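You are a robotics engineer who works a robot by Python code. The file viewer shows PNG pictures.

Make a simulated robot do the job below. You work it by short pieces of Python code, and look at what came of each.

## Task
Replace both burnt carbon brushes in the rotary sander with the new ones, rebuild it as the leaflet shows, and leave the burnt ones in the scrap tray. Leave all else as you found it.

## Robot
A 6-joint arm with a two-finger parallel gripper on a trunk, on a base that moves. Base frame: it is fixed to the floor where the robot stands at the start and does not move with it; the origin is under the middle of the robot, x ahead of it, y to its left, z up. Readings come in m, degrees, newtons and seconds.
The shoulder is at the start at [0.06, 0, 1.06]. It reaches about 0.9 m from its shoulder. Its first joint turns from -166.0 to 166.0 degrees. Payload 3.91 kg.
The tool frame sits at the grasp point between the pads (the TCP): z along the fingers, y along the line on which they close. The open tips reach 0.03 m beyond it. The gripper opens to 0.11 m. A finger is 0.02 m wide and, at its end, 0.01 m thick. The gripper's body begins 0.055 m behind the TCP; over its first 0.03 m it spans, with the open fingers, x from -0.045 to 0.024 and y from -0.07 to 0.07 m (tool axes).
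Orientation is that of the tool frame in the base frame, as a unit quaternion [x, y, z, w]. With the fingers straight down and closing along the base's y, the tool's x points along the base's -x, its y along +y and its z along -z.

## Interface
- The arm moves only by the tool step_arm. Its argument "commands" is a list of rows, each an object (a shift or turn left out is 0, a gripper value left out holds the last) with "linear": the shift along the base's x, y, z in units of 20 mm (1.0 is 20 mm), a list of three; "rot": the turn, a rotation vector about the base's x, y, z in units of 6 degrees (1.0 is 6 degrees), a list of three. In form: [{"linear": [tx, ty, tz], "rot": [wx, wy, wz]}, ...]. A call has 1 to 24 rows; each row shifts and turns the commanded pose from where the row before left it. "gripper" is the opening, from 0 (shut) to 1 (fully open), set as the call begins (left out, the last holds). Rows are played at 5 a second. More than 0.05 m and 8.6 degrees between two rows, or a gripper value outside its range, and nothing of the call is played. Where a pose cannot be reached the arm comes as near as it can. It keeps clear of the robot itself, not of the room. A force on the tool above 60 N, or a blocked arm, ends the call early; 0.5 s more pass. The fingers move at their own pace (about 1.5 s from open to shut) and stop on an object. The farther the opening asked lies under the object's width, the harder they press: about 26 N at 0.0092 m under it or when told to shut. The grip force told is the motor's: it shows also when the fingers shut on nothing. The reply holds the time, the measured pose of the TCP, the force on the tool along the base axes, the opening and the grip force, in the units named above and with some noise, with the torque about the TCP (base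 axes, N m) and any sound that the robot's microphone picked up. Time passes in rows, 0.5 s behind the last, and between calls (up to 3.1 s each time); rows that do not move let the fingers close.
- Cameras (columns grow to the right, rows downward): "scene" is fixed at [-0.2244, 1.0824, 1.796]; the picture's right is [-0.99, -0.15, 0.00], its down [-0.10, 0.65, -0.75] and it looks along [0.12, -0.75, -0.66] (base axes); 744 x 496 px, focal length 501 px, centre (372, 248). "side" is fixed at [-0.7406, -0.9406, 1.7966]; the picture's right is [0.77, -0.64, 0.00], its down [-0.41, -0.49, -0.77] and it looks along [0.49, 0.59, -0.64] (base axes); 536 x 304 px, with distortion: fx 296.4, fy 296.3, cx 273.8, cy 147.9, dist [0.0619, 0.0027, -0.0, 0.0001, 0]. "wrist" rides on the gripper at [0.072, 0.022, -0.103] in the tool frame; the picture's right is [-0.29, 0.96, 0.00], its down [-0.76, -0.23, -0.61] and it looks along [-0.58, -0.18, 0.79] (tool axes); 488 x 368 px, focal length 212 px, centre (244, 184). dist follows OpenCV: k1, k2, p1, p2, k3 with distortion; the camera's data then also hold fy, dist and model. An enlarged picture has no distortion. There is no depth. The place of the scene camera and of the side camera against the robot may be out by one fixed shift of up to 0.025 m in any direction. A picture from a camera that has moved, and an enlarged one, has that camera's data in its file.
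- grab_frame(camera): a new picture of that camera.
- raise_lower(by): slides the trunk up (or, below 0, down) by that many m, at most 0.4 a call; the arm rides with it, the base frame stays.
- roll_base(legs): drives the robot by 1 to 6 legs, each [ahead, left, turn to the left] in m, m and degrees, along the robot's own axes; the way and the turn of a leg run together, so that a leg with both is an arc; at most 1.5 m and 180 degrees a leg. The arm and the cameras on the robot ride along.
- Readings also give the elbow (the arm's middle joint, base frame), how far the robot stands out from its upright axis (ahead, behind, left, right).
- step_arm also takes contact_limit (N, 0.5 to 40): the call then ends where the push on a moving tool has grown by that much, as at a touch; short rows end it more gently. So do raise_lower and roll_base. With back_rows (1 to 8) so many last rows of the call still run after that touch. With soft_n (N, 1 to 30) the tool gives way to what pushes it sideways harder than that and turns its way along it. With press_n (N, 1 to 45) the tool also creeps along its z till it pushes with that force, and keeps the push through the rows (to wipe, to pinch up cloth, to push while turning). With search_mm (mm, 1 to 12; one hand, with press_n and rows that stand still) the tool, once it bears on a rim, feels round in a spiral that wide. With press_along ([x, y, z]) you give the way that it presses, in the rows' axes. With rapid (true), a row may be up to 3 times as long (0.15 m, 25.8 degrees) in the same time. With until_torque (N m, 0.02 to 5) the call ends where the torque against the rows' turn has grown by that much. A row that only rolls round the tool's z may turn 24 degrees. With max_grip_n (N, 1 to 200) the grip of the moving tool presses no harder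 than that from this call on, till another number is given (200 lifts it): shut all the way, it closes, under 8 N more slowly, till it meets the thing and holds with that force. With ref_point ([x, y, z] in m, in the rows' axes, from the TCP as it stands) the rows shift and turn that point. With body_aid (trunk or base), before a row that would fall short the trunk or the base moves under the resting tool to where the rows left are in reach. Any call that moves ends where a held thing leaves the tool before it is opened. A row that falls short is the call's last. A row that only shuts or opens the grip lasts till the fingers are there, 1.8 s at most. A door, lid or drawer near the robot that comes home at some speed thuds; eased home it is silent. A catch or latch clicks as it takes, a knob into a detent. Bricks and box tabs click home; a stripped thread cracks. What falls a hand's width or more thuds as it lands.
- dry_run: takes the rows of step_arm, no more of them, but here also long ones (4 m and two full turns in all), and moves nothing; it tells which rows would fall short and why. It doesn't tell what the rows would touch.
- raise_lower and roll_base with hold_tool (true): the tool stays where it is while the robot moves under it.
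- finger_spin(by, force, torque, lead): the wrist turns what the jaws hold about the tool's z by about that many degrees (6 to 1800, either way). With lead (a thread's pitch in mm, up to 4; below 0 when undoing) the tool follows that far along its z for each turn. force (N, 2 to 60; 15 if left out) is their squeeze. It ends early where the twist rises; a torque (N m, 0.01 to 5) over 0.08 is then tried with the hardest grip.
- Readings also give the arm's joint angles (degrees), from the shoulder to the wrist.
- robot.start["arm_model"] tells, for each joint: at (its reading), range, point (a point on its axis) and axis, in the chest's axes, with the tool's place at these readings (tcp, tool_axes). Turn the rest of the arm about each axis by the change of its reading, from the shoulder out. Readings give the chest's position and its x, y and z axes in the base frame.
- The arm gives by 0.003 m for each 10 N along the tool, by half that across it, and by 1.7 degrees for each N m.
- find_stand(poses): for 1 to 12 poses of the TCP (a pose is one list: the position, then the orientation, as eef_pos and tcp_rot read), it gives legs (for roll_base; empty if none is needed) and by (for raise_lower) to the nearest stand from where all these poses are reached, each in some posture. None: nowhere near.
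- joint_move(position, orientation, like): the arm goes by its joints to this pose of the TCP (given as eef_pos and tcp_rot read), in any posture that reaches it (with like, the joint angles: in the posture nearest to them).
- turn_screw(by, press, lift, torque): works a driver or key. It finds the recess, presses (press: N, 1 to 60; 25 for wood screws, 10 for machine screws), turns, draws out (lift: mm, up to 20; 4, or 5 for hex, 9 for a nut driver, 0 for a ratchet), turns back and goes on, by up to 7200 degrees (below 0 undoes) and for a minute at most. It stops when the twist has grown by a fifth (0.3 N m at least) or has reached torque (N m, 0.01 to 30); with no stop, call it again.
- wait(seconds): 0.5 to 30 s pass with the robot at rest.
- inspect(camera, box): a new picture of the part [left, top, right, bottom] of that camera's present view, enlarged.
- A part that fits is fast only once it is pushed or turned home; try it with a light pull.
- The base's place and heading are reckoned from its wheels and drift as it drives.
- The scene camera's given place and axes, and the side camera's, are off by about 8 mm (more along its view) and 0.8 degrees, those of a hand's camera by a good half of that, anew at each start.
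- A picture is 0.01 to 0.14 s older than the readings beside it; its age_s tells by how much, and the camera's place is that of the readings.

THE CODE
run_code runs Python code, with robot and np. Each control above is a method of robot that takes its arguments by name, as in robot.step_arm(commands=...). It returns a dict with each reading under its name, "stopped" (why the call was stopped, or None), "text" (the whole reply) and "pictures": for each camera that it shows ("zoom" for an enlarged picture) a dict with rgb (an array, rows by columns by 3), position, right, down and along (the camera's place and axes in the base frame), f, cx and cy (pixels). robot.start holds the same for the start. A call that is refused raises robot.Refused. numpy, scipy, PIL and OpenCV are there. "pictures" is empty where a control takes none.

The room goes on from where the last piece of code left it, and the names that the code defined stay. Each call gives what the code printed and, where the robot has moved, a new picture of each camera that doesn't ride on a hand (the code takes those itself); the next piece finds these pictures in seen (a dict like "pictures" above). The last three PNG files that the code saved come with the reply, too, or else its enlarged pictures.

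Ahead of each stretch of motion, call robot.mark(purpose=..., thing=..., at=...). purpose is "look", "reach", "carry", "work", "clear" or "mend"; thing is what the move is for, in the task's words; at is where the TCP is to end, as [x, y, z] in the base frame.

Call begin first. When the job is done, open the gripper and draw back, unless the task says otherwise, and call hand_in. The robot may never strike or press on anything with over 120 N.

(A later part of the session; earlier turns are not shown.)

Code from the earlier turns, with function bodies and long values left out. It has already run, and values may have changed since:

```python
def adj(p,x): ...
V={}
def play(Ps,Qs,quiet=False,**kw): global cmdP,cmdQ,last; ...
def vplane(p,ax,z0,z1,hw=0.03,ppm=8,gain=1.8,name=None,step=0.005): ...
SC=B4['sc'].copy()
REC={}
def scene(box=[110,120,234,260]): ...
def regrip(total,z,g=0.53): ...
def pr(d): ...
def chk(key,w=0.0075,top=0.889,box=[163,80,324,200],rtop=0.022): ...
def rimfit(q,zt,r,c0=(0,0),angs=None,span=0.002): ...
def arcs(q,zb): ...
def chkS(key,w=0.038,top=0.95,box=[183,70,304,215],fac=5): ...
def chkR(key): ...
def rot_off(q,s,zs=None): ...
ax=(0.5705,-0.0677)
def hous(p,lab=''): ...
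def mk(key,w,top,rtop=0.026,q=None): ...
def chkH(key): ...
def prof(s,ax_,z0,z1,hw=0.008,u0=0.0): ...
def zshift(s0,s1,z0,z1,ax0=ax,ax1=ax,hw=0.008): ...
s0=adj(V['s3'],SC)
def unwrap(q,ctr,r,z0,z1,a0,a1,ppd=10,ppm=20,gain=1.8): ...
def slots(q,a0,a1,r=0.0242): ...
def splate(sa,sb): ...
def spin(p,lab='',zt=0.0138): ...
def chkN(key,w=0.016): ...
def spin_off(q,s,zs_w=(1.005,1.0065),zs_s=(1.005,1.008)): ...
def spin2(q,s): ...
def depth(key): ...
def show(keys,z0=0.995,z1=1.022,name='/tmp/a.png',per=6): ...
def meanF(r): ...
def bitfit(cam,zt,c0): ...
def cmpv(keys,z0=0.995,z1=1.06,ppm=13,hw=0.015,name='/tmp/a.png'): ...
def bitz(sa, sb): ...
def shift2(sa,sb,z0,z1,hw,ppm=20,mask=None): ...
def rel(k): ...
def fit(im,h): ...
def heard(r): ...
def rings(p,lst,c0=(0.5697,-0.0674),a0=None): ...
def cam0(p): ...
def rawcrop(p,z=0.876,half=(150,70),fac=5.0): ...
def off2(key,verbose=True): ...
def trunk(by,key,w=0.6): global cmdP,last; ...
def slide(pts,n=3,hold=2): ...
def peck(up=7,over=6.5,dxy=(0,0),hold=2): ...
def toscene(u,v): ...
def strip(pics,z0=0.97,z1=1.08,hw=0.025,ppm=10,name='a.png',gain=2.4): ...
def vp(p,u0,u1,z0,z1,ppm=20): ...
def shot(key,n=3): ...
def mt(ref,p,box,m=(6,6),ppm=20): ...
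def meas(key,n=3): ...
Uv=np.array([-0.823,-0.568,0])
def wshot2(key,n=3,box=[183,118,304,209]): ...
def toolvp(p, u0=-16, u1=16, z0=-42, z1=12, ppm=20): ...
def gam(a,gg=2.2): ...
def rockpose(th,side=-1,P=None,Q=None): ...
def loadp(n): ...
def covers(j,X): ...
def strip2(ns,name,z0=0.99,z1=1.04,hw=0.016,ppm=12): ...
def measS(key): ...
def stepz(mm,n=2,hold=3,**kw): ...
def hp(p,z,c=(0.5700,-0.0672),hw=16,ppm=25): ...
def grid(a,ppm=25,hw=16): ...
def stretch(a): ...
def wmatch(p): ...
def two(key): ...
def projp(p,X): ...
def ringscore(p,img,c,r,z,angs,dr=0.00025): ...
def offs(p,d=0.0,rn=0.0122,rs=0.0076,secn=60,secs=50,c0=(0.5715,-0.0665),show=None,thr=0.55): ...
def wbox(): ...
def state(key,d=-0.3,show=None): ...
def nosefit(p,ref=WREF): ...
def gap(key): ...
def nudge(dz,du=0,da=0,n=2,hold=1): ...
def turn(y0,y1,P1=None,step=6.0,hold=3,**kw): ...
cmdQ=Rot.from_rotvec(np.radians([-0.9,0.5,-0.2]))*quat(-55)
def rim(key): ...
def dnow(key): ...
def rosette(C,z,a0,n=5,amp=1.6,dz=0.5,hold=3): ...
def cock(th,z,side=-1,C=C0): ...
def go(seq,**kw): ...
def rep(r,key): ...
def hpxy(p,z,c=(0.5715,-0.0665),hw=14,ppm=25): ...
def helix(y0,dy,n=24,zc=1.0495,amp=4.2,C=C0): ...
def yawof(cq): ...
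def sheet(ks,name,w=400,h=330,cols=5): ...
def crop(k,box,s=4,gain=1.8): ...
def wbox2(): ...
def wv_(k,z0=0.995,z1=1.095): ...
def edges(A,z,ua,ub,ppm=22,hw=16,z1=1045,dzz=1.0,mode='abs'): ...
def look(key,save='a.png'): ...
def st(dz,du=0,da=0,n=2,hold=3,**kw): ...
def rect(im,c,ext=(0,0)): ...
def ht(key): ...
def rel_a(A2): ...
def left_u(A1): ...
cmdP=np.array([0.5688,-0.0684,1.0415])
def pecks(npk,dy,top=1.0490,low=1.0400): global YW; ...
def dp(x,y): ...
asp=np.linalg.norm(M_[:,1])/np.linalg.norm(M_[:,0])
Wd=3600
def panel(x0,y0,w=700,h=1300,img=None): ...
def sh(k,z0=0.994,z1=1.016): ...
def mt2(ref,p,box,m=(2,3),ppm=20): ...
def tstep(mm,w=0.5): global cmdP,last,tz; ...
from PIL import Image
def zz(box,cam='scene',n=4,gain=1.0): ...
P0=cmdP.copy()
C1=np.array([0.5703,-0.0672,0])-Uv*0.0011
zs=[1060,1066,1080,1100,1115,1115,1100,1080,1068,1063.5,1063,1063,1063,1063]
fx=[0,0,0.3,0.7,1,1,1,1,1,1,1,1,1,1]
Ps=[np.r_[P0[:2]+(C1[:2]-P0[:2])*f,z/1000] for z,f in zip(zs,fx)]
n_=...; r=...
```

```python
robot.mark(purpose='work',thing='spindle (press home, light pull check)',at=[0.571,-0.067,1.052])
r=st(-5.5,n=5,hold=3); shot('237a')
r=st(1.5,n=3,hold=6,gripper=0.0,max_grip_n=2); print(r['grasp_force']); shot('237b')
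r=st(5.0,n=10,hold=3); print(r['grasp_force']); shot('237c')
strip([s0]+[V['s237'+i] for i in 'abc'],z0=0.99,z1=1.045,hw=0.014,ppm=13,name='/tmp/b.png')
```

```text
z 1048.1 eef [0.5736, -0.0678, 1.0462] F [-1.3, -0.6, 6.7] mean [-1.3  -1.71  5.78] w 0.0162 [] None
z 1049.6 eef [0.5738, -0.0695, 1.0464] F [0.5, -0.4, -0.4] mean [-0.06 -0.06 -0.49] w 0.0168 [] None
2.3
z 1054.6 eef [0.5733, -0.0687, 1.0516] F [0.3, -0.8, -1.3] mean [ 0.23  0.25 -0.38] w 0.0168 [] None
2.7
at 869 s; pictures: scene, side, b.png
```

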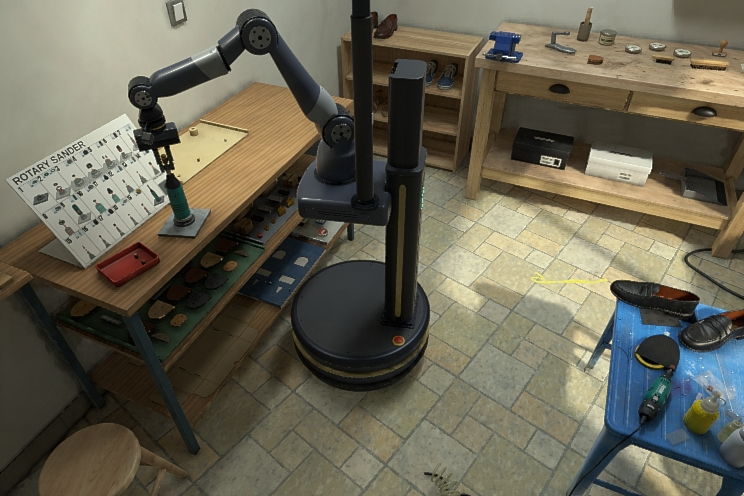

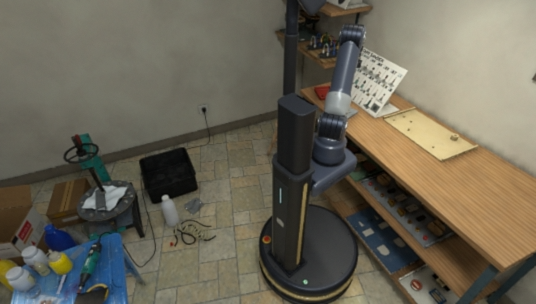

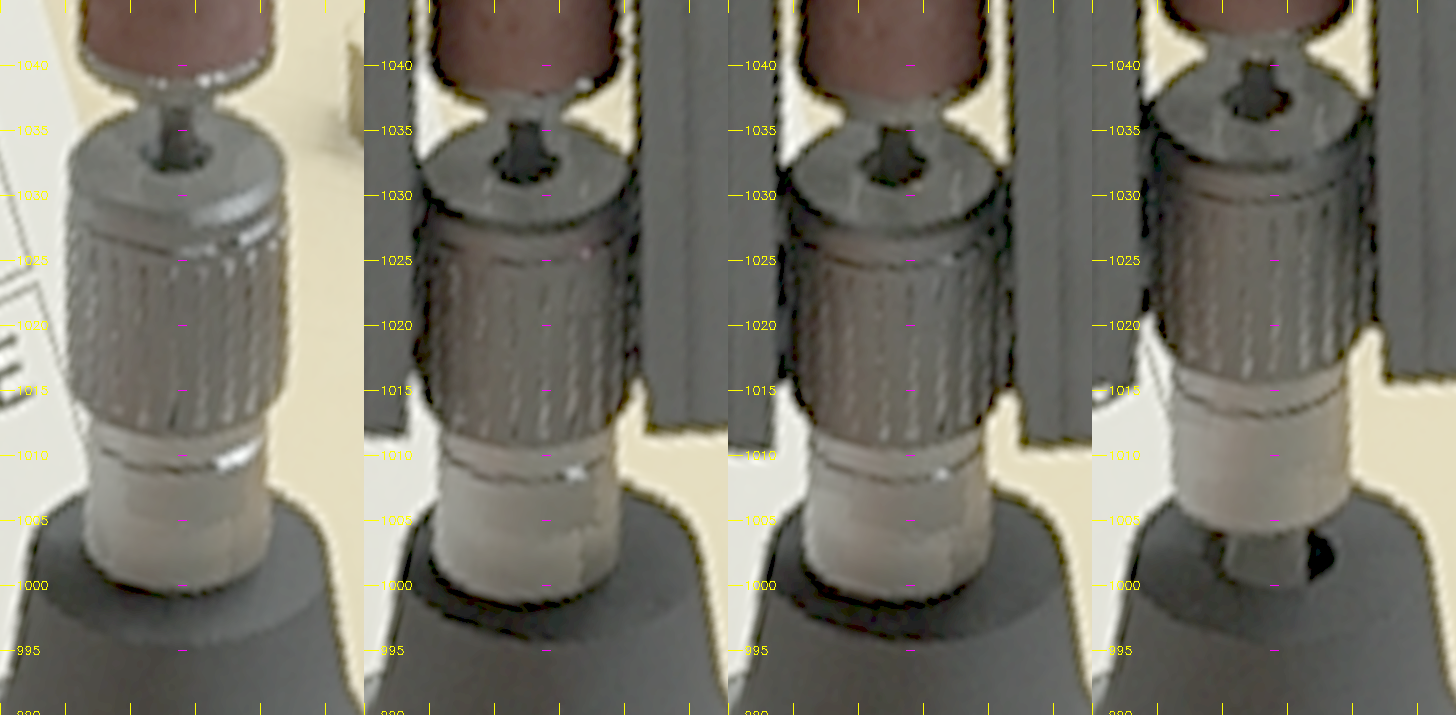

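```python
ps=[scene([110,120,234,320]) for _ in range(4)]
pn=dict(ps[0]); pn['rgb']=np.mean([q['rgb'] for q in ps],0).round().astype(np.uint8); V['sf238']=pn
ref=adj(V['sall'],SC); ref4=adj(V['s4'],SC)
Image.fromarray(np.hstack([vplane(p,ax,0.79,1.02,hw=0.06,ppm=5.5,gain=2.0) for p in (s0,pn)])).save('/tmp/a.png')
for nm,bx in dict(nose_top=(-16,16,988,999),nose_base=(-24,24,955,975),slots=(-24,24,935,958),grooves=(-26,26,885,915),ring=(-30,30,855,880),blackring=(-34,34,835,860),plate_front=(-60,60,790,830)).items():
    out=[]
    for R_ in (s0,ref,ref4):
        try: out.append(np.round(mt2(R_,pn,bx,m=(3,3)),2).tolist())
        except Exception as e: out.append(str(e)[:40])
    print(nm,out)
```

```text
nose_top [[0.7, 0.23], [0.75, 0.22], [0.7, 0.24]]
nose_base [[0.7, -0.16], [0.7, -0.16], [0.65, 0.01]]
slots [[0.9, 0.06], [1.0, -0.19], [0.9, 0.08]]
grooves [[0.7, 0.09], [0.7, 0.12], [0.7, 0.09]]
ring [[0.65, 0.08], [0.75, 0.1], [0.65, 0.08]]
blackring [[0.75, -0.03], [0.8, -0.03], [0.75, -0.01]]
plate_front [[0.55, -0.04], [0.55, -0.11], [0.6, -0.02]]
at 869 s; pictures: a.png
```

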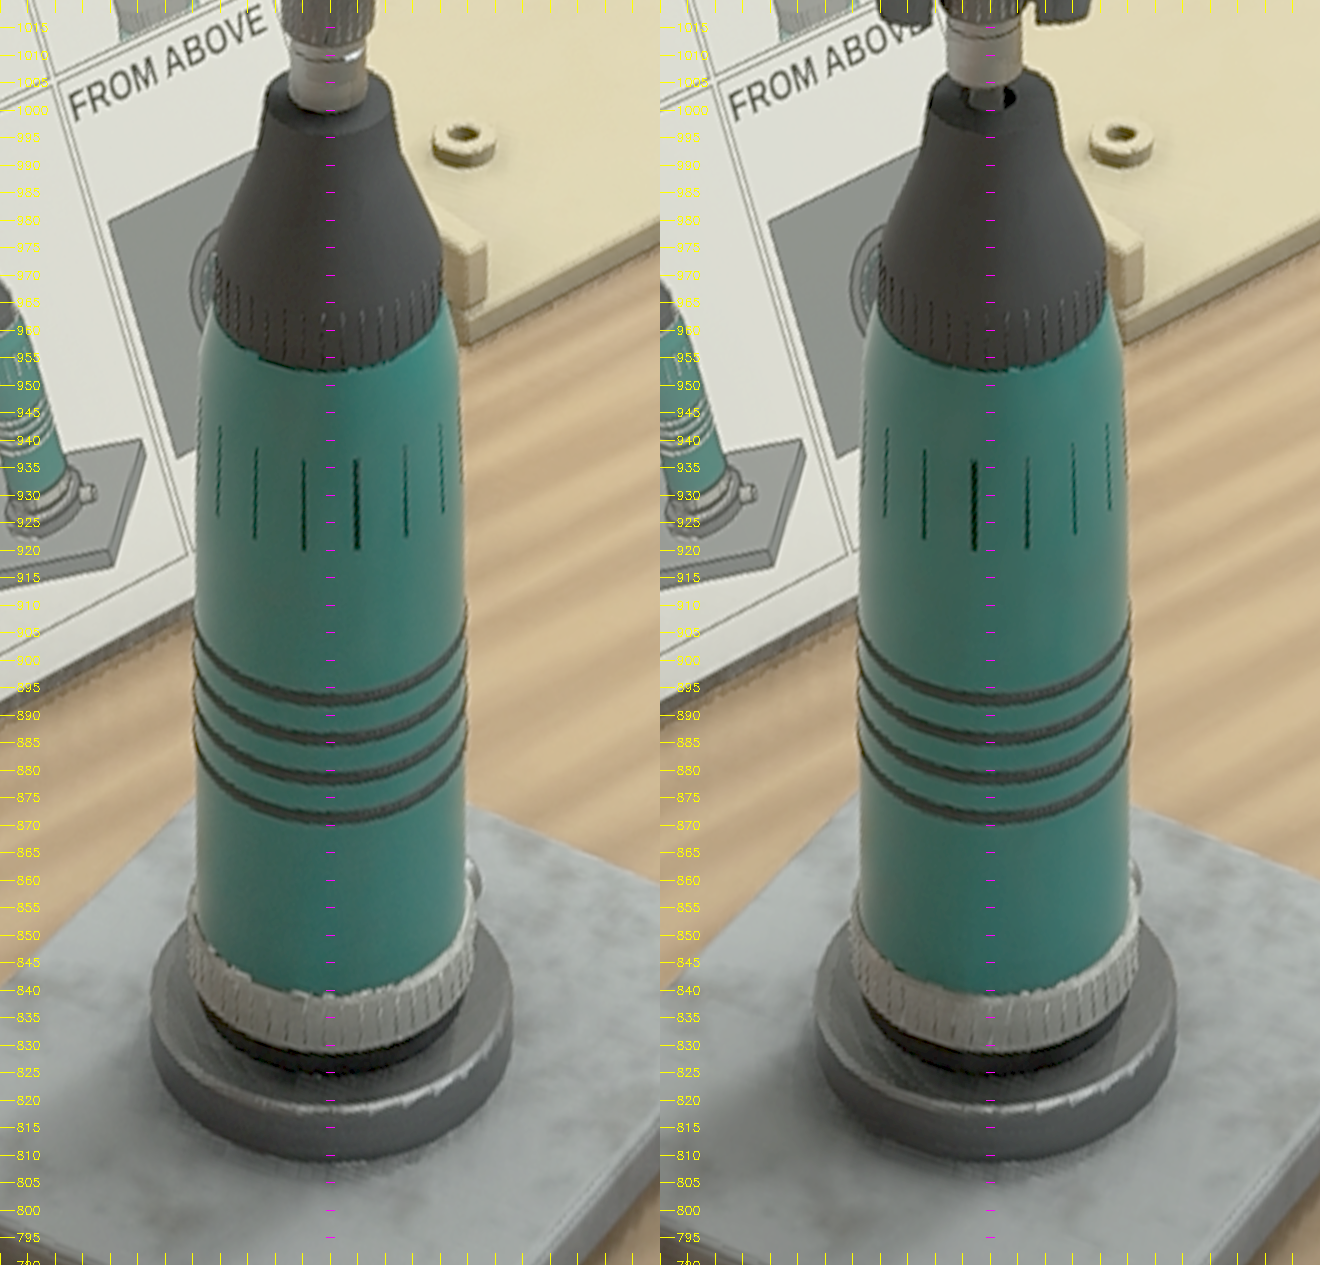

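```python
print(V['v23']['rgb'].shape, V['leaf']['rgb'].shape, Wd, asp)
a=V['v23']['rgb']; Image.fromarray(np.clip(255*(a/255.)**0.7,0,255).astype(np.uint8)).save('/tmp/a.png')
a=V['leaf']['rgb']; Image.fromarray(np.clip(255*(a/255.)**0.7,0,255).astype(np.uint8)).save('/tmp/b.png')
```

```text
(1104, 1464, 3) (1020, 1140, 3) 3600 0.7582397475410644
at 869 s; pictures: a.png, b.png
```

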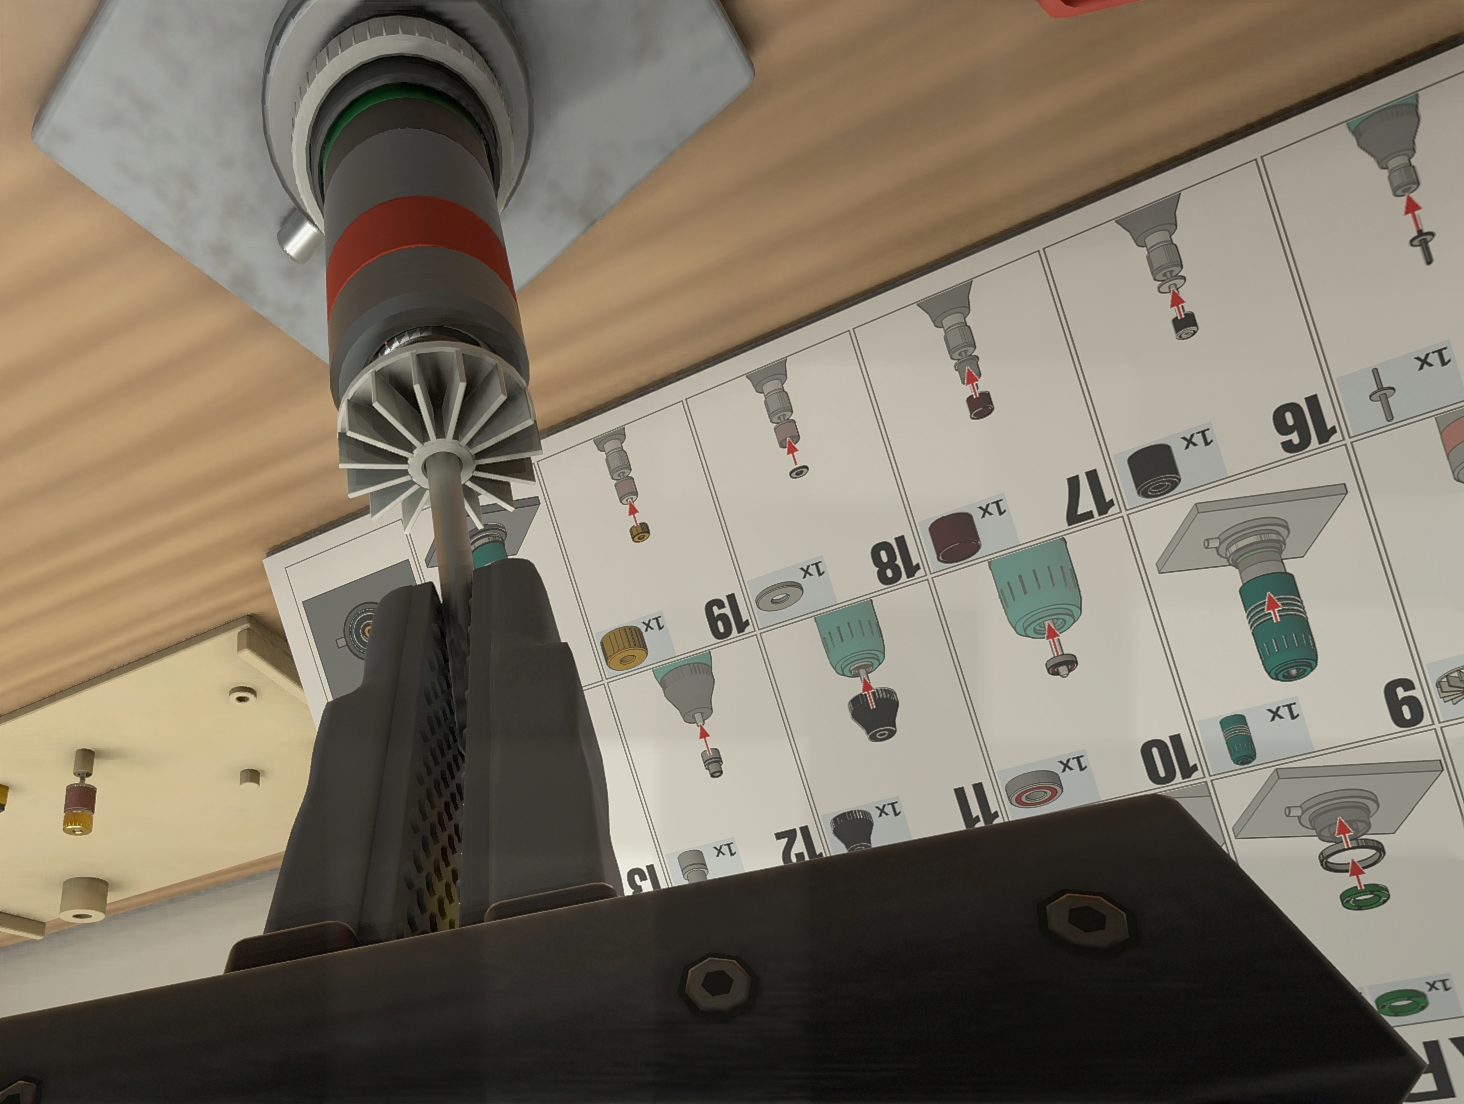

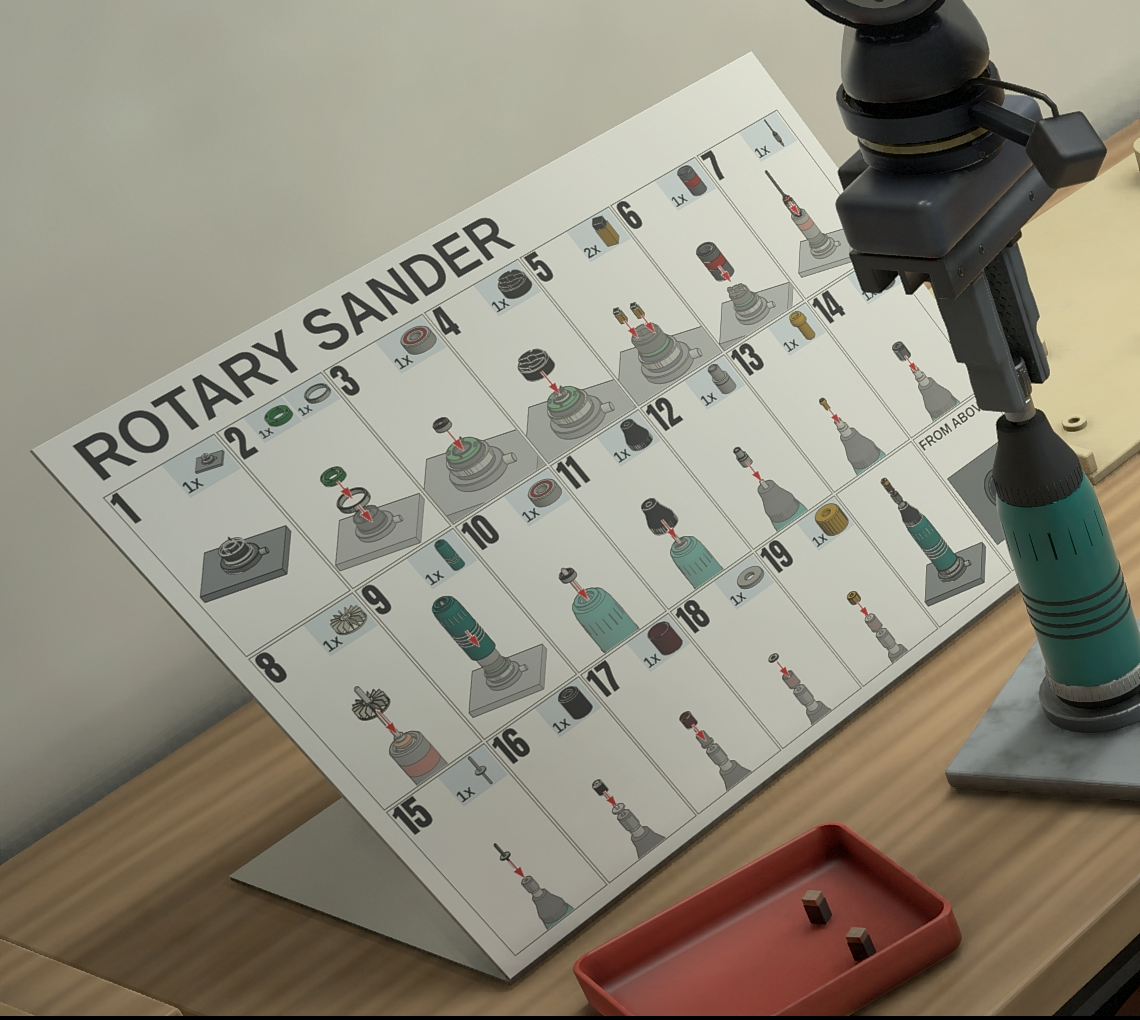

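```python
import linecache
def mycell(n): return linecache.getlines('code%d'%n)
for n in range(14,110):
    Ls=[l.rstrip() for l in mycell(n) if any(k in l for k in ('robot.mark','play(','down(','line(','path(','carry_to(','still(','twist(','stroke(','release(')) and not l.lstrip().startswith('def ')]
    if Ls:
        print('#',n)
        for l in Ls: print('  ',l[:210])
```

```text
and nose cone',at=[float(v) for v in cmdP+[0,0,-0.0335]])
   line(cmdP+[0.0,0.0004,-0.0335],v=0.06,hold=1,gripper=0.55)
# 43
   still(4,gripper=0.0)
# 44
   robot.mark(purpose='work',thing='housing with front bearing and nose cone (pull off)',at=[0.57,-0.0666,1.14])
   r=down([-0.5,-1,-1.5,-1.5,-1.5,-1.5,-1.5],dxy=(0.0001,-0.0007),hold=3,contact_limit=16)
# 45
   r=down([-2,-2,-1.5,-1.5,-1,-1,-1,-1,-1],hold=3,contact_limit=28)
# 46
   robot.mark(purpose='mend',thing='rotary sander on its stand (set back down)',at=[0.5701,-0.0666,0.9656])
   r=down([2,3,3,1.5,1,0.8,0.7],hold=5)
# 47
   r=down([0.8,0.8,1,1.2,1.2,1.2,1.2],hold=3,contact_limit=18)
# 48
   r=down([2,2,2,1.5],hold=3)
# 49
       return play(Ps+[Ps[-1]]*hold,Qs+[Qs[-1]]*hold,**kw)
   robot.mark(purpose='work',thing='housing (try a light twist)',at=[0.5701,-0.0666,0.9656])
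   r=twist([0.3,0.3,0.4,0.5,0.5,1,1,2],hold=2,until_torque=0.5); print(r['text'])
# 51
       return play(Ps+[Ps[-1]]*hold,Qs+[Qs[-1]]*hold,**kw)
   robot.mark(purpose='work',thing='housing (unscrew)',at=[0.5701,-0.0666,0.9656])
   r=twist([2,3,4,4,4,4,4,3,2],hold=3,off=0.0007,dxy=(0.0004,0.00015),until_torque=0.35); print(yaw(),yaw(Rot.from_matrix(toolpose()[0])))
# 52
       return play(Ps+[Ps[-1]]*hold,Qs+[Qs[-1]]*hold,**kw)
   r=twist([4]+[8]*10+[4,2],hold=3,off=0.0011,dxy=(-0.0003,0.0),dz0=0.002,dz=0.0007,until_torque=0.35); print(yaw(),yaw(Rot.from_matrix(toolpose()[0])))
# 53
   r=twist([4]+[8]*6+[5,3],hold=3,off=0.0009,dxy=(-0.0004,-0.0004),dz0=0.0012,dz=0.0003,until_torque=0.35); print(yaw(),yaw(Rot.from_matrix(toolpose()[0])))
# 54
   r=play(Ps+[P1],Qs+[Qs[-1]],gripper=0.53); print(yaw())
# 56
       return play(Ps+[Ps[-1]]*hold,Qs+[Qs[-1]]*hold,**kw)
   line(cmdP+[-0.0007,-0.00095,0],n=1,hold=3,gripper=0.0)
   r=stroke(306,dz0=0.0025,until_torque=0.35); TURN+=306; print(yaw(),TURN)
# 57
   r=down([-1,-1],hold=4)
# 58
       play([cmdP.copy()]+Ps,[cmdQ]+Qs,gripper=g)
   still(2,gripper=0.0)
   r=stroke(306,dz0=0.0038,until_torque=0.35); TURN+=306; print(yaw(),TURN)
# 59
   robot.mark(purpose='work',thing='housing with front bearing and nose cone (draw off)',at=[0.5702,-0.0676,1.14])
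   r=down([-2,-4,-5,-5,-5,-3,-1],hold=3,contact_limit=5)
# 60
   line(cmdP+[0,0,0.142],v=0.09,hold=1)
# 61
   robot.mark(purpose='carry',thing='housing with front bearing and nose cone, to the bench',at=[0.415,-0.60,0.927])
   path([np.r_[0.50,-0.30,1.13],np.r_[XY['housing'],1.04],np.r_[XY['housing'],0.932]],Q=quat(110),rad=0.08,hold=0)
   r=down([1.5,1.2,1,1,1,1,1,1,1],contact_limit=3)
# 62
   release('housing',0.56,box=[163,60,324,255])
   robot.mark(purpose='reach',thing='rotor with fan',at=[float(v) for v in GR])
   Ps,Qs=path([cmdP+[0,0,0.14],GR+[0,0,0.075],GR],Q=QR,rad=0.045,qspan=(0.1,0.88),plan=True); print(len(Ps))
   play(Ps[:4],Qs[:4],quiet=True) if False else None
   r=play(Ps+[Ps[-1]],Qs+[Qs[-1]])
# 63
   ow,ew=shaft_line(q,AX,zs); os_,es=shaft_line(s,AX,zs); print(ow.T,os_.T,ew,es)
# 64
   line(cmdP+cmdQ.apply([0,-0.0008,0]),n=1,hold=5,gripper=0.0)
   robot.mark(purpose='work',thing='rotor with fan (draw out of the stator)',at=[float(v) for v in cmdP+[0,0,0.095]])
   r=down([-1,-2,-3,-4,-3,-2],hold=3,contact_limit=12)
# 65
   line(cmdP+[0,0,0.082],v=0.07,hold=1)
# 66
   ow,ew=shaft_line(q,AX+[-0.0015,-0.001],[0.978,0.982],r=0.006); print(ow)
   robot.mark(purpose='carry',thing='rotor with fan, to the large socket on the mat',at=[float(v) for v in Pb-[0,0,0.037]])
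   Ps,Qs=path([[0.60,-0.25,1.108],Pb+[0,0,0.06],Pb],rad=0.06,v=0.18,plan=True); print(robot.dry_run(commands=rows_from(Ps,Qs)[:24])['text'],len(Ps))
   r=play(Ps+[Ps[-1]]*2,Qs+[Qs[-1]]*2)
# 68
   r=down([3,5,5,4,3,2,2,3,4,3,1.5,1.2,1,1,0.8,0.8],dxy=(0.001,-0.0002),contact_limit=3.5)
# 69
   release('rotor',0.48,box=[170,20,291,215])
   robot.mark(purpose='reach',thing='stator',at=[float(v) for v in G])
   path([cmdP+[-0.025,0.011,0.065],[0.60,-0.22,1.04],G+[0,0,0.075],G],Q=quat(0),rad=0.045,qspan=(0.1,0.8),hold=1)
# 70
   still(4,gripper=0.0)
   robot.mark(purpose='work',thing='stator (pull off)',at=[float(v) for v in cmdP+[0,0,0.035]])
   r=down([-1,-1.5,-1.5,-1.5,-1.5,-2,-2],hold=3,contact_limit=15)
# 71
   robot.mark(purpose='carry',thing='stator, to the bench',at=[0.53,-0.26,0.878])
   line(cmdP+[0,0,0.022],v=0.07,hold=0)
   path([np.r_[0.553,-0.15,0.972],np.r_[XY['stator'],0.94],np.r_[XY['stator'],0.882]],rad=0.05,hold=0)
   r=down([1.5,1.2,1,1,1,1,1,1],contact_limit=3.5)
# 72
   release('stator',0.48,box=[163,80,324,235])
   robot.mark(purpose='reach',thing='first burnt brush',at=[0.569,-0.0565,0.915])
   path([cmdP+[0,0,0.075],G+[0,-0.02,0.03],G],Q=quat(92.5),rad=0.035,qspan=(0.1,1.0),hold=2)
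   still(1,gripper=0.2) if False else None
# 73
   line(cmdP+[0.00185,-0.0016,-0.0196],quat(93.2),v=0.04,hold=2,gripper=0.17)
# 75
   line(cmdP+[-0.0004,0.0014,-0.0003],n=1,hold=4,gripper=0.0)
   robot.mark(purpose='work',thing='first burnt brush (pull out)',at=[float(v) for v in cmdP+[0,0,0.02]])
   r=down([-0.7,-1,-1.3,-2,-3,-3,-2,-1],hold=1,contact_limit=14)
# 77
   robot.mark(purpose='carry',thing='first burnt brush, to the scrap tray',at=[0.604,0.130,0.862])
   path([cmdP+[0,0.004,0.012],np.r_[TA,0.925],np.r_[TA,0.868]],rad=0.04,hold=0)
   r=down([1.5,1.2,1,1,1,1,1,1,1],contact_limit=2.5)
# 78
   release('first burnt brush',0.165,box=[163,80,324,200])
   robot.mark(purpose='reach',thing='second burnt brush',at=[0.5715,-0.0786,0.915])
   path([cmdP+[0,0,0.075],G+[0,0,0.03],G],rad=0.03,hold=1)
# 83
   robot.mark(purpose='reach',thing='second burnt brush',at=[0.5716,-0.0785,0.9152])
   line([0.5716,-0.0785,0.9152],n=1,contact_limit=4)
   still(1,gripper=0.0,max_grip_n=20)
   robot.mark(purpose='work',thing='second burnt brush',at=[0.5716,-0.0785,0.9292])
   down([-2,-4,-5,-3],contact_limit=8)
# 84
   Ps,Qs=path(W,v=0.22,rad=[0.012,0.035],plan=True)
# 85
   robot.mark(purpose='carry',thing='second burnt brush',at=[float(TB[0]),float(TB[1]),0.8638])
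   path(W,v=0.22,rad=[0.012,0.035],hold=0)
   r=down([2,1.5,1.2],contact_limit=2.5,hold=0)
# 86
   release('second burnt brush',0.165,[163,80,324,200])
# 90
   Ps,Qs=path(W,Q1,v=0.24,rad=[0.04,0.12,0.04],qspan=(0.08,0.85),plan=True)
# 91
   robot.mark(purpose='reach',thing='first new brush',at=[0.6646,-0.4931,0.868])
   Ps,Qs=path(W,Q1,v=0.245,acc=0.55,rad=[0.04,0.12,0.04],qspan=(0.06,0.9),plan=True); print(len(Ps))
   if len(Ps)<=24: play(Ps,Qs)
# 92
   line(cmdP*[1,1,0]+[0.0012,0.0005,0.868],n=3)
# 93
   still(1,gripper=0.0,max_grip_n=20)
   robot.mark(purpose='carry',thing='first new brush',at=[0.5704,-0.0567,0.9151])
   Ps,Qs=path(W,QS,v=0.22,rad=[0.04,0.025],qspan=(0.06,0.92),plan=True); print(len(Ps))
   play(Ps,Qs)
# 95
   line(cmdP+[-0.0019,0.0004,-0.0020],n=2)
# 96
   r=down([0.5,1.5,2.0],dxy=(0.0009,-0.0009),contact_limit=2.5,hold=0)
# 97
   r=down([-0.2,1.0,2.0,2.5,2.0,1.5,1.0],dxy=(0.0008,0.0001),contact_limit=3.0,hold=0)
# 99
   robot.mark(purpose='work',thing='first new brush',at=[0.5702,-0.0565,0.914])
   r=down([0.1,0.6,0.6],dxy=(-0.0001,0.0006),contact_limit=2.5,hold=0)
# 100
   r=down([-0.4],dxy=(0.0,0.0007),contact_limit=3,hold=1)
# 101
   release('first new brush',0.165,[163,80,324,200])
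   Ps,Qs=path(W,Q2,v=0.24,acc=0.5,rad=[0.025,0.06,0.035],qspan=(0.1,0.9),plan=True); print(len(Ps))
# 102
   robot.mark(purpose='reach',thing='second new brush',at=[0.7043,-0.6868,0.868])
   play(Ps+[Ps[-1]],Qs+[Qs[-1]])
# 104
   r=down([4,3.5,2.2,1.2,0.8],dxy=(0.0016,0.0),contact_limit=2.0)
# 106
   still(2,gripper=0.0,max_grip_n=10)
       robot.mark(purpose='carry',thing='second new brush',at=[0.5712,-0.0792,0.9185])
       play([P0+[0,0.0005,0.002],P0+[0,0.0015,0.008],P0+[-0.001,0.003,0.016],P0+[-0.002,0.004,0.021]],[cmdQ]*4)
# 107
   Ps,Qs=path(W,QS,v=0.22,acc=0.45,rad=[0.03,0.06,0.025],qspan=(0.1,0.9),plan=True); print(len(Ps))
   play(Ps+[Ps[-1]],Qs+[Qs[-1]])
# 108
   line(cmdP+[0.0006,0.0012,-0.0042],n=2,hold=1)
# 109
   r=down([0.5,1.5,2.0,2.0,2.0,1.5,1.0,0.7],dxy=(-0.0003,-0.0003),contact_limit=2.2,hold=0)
at 869 s; pictures: none, as the robot has not moved
```

```python
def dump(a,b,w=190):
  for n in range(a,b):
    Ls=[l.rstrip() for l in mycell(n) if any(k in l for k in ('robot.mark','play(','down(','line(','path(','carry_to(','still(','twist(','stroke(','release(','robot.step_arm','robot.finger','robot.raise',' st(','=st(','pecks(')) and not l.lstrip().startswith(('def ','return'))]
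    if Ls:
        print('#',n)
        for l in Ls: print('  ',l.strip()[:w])
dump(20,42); print('.....'); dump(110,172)
```

```text
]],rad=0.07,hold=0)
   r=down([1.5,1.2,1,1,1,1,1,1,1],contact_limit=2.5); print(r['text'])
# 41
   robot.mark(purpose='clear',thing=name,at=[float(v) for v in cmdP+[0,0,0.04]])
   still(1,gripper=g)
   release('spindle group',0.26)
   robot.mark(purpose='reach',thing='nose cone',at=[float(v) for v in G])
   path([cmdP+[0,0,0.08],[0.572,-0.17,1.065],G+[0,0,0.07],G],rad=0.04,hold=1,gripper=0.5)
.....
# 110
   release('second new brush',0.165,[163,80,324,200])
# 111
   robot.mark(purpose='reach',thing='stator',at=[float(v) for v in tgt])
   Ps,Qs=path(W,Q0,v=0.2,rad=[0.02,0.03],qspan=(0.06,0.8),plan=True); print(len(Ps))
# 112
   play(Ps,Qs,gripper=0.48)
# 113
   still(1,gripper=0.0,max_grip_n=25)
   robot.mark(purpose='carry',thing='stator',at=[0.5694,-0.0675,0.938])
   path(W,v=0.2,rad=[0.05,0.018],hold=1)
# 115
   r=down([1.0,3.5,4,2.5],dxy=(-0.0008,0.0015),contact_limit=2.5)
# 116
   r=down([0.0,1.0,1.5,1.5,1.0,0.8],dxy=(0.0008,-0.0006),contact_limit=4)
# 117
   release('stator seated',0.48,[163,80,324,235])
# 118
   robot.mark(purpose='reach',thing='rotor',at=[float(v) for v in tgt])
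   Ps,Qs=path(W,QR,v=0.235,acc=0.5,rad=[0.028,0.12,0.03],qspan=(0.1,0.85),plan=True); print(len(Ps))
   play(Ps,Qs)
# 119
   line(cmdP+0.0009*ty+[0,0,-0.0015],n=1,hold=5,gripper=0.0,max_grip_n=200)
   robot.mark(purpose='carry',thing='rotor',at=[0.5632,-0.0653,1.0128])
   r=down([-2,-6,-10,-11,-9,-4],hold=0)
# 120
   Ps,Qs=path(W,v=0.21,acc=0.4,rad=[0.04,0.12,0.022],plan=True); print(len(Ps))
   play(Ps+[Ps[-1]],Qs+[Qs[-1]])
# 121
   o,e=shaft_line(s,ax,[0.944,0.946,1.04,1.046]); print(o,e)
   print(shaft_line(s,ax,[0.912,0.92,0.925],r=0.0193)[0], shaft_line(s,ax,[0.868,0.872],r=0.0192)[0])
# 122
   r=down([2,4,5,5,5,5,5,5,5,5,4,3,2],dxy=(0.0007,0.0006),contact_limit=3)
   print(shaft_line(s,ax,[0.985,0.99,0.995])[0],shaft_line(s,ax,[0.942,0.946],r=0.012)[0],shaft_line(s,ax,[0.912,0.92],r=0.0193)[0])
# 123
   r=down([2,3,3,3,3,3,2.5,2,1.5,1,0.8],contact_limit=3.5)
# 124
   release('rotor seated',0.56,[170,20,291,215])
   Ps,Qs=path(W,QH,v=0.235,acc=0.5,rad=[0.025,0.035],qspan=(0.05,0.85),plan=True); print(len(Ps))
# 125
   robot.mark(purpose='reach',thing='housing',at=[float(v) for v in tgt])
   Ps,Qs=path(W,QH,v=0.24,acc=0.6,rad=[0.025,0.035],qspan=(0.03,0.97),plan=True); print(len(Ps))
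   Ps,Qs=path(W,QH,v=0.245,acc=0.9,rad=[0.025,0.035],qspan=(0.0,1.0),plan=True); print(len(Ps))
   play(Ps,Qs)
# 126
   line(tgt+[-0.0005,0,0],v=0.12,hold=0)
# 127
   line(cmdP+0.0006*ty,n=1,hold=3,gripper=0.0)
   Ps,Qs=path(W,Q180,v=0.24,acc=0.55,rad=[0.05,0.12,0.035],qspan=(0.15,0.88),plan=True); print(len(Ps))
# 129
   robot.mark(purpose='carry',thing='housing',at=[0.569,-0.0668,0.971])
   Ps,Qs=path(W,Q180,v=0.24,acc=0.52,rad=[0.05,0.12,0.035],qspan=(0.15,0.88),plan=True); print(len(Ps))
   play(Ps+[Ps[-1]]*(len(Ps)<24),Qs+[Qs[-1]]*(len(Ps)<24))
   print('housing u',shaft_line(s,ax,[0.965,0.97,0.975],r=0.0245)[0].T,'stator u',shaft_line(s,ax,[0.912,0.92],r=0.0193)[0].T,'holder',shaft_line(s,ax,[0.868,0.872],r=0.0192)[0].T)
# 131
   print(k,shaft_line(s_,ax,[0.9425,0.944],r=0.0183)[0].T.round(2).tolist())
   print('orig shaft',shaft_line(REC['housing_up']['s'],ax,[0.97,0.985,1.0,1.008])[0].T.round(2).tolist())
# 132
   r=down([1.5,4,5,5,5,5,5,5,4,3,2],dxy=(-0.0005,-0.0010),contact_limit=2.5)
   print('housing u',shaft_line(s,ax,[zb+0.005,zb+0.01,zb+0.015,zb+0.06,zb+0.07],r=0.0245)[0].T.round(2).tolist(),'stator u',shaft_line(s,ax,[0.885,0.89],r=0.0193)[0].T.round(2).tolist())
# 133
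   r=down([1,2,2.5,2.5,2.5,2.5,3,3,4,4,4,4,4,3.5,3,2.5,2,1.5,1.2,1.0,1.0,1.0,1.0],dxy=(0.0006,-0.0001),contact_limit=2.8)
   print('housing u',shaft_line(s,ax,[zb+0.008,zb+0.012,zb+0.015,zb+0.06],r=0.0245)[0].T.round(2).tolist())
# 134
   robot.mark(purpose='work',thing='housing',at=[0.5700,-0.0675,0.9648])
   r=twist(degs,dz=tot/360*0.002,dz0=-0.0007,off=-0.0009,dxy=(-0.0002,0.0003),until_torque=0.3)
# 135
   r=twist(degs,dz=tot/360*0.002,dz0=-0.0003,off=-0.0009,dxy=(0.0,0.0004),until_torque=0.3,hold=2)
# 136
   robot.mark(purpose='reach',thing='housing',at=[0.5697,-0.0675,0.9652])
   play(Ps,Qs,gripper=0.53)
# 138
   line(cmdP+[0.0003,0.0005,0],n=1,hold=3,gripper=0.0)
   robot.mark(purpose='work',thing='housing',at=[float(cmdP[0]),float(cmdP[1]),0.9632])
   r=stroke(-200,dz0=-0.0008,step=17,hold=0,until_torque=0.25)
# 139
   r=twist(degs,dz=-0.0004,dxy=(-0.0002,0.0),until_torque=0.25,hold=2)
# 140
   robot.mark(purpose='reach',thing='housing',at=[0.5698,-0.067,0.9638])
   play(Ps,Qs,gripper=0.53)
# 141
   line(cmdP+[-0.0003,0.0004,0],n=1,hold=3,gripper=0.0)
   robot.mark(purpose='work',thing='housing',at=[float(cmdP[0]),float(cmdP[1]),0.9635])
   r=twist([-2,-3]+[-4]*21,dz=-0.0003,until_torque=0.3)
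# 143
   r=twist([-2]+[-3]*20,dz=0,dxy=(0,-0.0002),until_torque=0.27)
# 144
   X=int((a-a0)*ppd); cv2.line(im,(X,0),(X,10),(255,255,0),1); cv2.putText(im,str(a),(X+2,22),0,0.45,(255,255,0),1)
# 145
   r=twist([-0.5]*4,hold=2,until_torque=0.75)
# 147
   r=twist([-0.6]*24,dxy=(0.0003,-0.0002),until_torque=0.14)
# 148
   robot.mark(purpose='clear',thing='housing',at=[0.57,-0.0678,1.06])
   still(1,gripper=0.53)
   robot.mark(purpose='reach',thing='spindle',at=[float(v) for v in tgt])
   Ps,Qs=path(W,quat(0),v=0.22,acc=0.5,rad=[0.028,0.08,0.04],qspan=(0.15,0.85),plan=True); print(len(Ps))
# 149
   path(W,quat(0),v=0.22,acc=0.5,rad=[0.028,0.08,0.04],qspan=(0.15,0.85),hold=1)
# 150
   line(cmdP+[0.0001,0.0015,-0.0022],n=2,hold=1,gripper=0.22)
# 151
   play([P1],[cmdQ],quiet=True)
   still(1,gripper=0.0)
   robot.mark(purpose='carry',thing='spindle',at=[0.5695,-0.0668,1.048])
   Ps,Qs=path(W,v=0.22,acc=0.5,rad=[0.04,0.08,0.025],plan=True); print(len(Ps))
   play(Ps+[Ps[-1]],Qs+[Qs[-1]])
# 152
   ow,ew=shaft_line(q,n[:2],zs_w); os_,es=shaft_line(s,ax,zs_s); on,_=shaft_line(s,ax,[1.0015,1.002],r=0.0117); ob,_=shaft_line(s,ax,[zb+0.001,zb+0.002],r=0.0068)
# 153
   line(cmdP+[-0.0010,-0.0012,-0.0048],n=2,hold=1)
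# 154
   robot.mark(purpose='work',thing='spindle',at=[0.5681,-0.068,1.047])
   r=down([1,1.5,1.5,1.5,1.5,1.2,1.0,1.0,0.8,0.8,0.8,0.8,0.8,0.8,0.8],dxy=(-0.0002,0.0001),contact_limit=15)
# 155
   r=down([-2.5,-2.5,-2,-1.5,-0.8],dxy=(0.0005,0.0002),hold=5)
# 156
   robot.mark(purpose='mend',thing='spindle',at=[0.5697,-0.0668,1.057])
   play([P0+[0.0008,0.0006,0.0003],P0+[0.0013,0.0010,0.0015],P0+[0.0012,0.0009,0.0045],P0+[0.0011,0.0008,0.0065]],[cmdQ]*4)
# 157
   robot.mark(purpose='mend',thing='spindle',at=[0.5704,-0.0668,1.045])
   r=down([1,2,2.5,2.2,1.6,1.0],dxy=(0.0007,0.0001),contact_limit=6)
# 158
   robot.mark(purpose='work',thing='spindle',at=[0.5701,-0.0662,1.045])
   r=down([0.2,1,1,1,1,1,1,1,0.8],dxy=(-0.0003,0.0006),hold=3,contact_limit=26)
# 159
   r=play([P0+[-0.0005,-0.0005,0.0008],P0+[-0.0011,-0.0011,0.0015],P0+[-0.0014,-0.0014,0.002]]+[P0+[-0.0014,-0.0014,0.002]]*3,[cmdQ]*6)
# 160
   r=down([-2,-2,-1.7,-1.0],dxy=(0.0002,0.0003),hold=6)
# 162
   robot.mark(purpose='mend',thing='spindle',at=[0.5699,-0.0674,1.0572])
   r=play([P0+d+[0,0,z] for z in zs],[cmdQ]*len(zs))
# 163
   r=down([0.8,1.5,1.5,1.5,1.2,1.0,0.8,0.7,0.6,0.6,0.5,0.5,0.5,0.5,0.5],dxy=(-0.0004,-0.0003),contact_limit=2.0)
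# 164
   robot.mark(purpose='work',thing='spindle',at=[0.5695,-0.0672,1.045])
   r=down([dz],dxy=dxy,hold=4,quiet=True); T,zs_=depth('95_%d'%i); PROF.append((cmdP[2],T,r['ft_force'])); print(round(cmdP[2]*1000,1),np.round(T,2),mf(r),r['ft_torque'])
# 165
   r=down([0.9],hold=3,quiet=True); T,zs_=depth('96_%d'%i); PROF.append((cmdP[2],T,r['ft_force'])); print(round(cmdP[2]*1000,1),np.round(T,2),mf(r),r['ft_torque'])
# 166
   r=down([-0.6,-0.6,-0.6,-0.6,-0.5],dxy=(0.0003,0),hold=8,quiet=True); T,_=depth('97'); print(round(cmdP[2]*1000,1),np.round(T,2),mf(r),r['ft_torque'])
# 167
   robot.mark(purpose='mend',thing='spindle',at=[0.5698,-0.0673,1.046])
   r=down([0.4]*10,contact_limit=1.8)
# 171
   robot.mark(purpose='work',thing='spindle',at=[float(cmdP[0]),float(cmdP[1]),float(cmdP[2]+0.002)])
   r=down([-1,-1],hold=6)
at 869 s; pictures: none, as the robot has not moved
```

```python
print({k:(list(v.keys()) if isinstance(v,dict) else type(v)) for k,v in REC.items()})
import re as _re
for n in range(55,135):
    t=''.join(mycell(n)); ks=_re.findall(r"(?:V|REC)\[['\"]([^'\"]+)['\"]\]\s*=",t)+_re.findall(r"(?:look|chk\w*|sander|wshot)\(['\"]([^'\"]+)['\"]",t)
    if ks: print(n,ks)
for k in V:
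    if k[0]=='s' and k[1:].isdigit() and int(k[1:])<90: print(k,V[k]['rgb'].shape,round(V[k]['cx']),round(V[k]['cy']),end='; ')
```

```text
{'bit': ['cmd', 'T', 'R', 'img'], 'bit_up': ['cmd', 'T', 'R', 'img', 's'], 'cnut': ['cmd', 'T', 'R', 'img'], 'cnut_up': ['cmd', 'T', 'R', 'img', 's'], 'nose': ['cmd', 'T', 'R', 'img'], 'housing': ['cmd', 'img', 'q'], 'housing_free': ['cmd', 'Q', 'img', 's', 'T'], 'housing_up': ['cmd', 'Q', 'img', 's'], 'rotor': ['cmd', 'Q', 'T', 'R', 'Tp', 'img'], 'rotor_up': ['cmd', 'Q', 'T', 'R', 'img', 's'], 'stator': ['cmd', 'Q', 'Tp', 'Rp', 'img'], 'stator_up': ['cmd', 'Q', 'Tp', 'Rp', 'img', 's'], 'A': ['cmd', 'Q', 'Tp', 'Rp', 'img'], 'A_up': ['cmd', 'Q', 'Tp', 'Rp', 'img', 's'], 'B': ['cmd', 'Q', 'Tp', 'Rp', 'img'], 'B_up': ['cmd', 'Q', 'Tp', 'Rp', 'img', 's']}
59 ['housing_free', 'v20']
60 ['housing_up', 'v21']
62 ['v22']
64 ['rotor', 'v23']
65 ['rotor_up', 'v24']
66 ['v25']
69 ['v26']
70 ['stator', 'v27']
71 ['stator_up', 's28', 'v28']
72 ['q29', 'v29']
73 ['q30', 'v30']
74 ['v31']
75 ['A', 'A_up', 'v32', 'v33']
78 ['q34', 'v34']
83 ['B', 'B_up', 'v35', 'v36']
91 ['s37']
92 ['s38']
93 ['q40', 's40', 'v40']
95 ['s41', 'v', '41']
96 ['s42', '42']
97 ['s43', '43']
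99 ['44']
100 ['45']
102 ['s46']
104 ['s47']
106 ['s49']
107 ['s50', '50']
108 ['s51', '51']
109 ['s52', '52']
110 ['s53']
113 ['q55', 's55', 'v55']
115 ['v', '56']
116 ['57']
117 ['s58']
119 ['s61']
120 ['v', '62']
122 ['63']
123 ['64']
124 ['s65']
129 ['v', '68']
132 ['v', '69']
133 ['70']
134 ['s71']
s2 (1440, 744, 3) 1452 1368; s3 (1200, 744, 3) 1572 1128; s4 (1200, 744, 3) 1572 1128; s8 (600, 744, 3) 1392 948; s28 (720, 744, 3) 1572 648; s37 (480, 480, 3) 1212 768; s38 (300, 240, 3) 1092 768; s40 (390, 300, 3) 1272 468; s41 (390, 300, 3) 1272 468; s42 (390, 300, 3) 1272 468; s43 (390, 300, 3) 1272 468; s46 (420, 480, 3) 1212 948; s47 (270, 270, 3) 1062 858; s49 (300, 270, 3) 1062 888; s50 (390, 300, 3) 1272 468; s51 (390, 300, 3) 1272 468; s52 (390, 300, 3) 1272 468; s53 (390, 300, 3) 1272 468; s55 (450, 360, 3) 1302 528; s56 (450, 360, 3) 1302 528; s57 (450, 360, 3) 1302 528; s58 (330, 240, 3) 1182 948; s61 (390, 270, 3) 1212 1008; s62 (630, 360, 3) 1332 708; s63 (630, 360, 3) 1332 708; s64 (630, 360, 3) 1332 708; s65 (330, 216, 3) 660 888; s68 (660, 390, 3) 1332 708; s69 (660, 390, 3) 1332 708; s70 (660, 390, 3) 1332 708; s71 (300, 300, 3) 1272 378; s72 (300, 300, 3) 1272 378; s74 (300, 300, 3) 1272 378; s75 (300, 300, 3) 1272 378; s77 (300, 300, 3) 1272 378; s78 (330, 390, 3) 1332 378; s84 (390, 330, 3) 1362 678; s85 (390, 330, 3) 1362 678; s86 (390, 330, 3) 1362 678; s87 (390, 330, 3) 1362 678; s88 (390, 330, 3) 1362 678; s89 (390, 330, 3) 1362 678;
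at 869 s; pictures: none, as the robot has not moved
```

```python
def chkadj(p):
    return p if abs(p['along'][0]-0.1243)<0.002 else adj(p,SC)
pics=[chkadj(p) for p in (REC['housing_up']['s'],REC['rotor_up']['s'],V['s57'],V['s64'],V['s68'])]
Image.fromarray(np.hstack([vplane(p,ax,0.83,1.02,hw=0.026,ppm=6.5,gain=2.2) for p in pics])).save('/tmp/a.png')
ref=pics[0]
for nm,bx in dict(ring=(-24,24,828,842),holder=(-18,18,850,868),band=(-18,18,885,905),stator_top=(-18,18,908,922),fan=(-16,16,930,955),tip=(-4,4,1004,1016)).items():
    print(nm,[np.round(mt2(ref,p,bx,m=(2,3)),2).tolist() for p in pics[1:]])
```

```text
ring [[0.0, 0.01], [0.0, -0.02], [0.0, 0.0], [0.0, -0.01]]
holder [[0.05, -0.01], [-0.15, -0.03], [-0.15, -0.29], [-0.05, -0.26]]
band [[0.2, -0.07], [-2.0, -3.0], [-0.05, -0.37], [-0.05, -0.36]]
stator_top [[-0.15, -0.4], [1.55, 0.87], [-0.05, -0.41], [0.0, -0.39]]
fan [[-1.85, -3.0], [-2.0, -3.0], [0.3, 0.16], [0.35, -0.23]]
tip [[-0.6, -3.0], [-2.0, -2.44], [-1.95, 2.97], [1.6, -0.49]]
at 869 s; pictures: a.png
```

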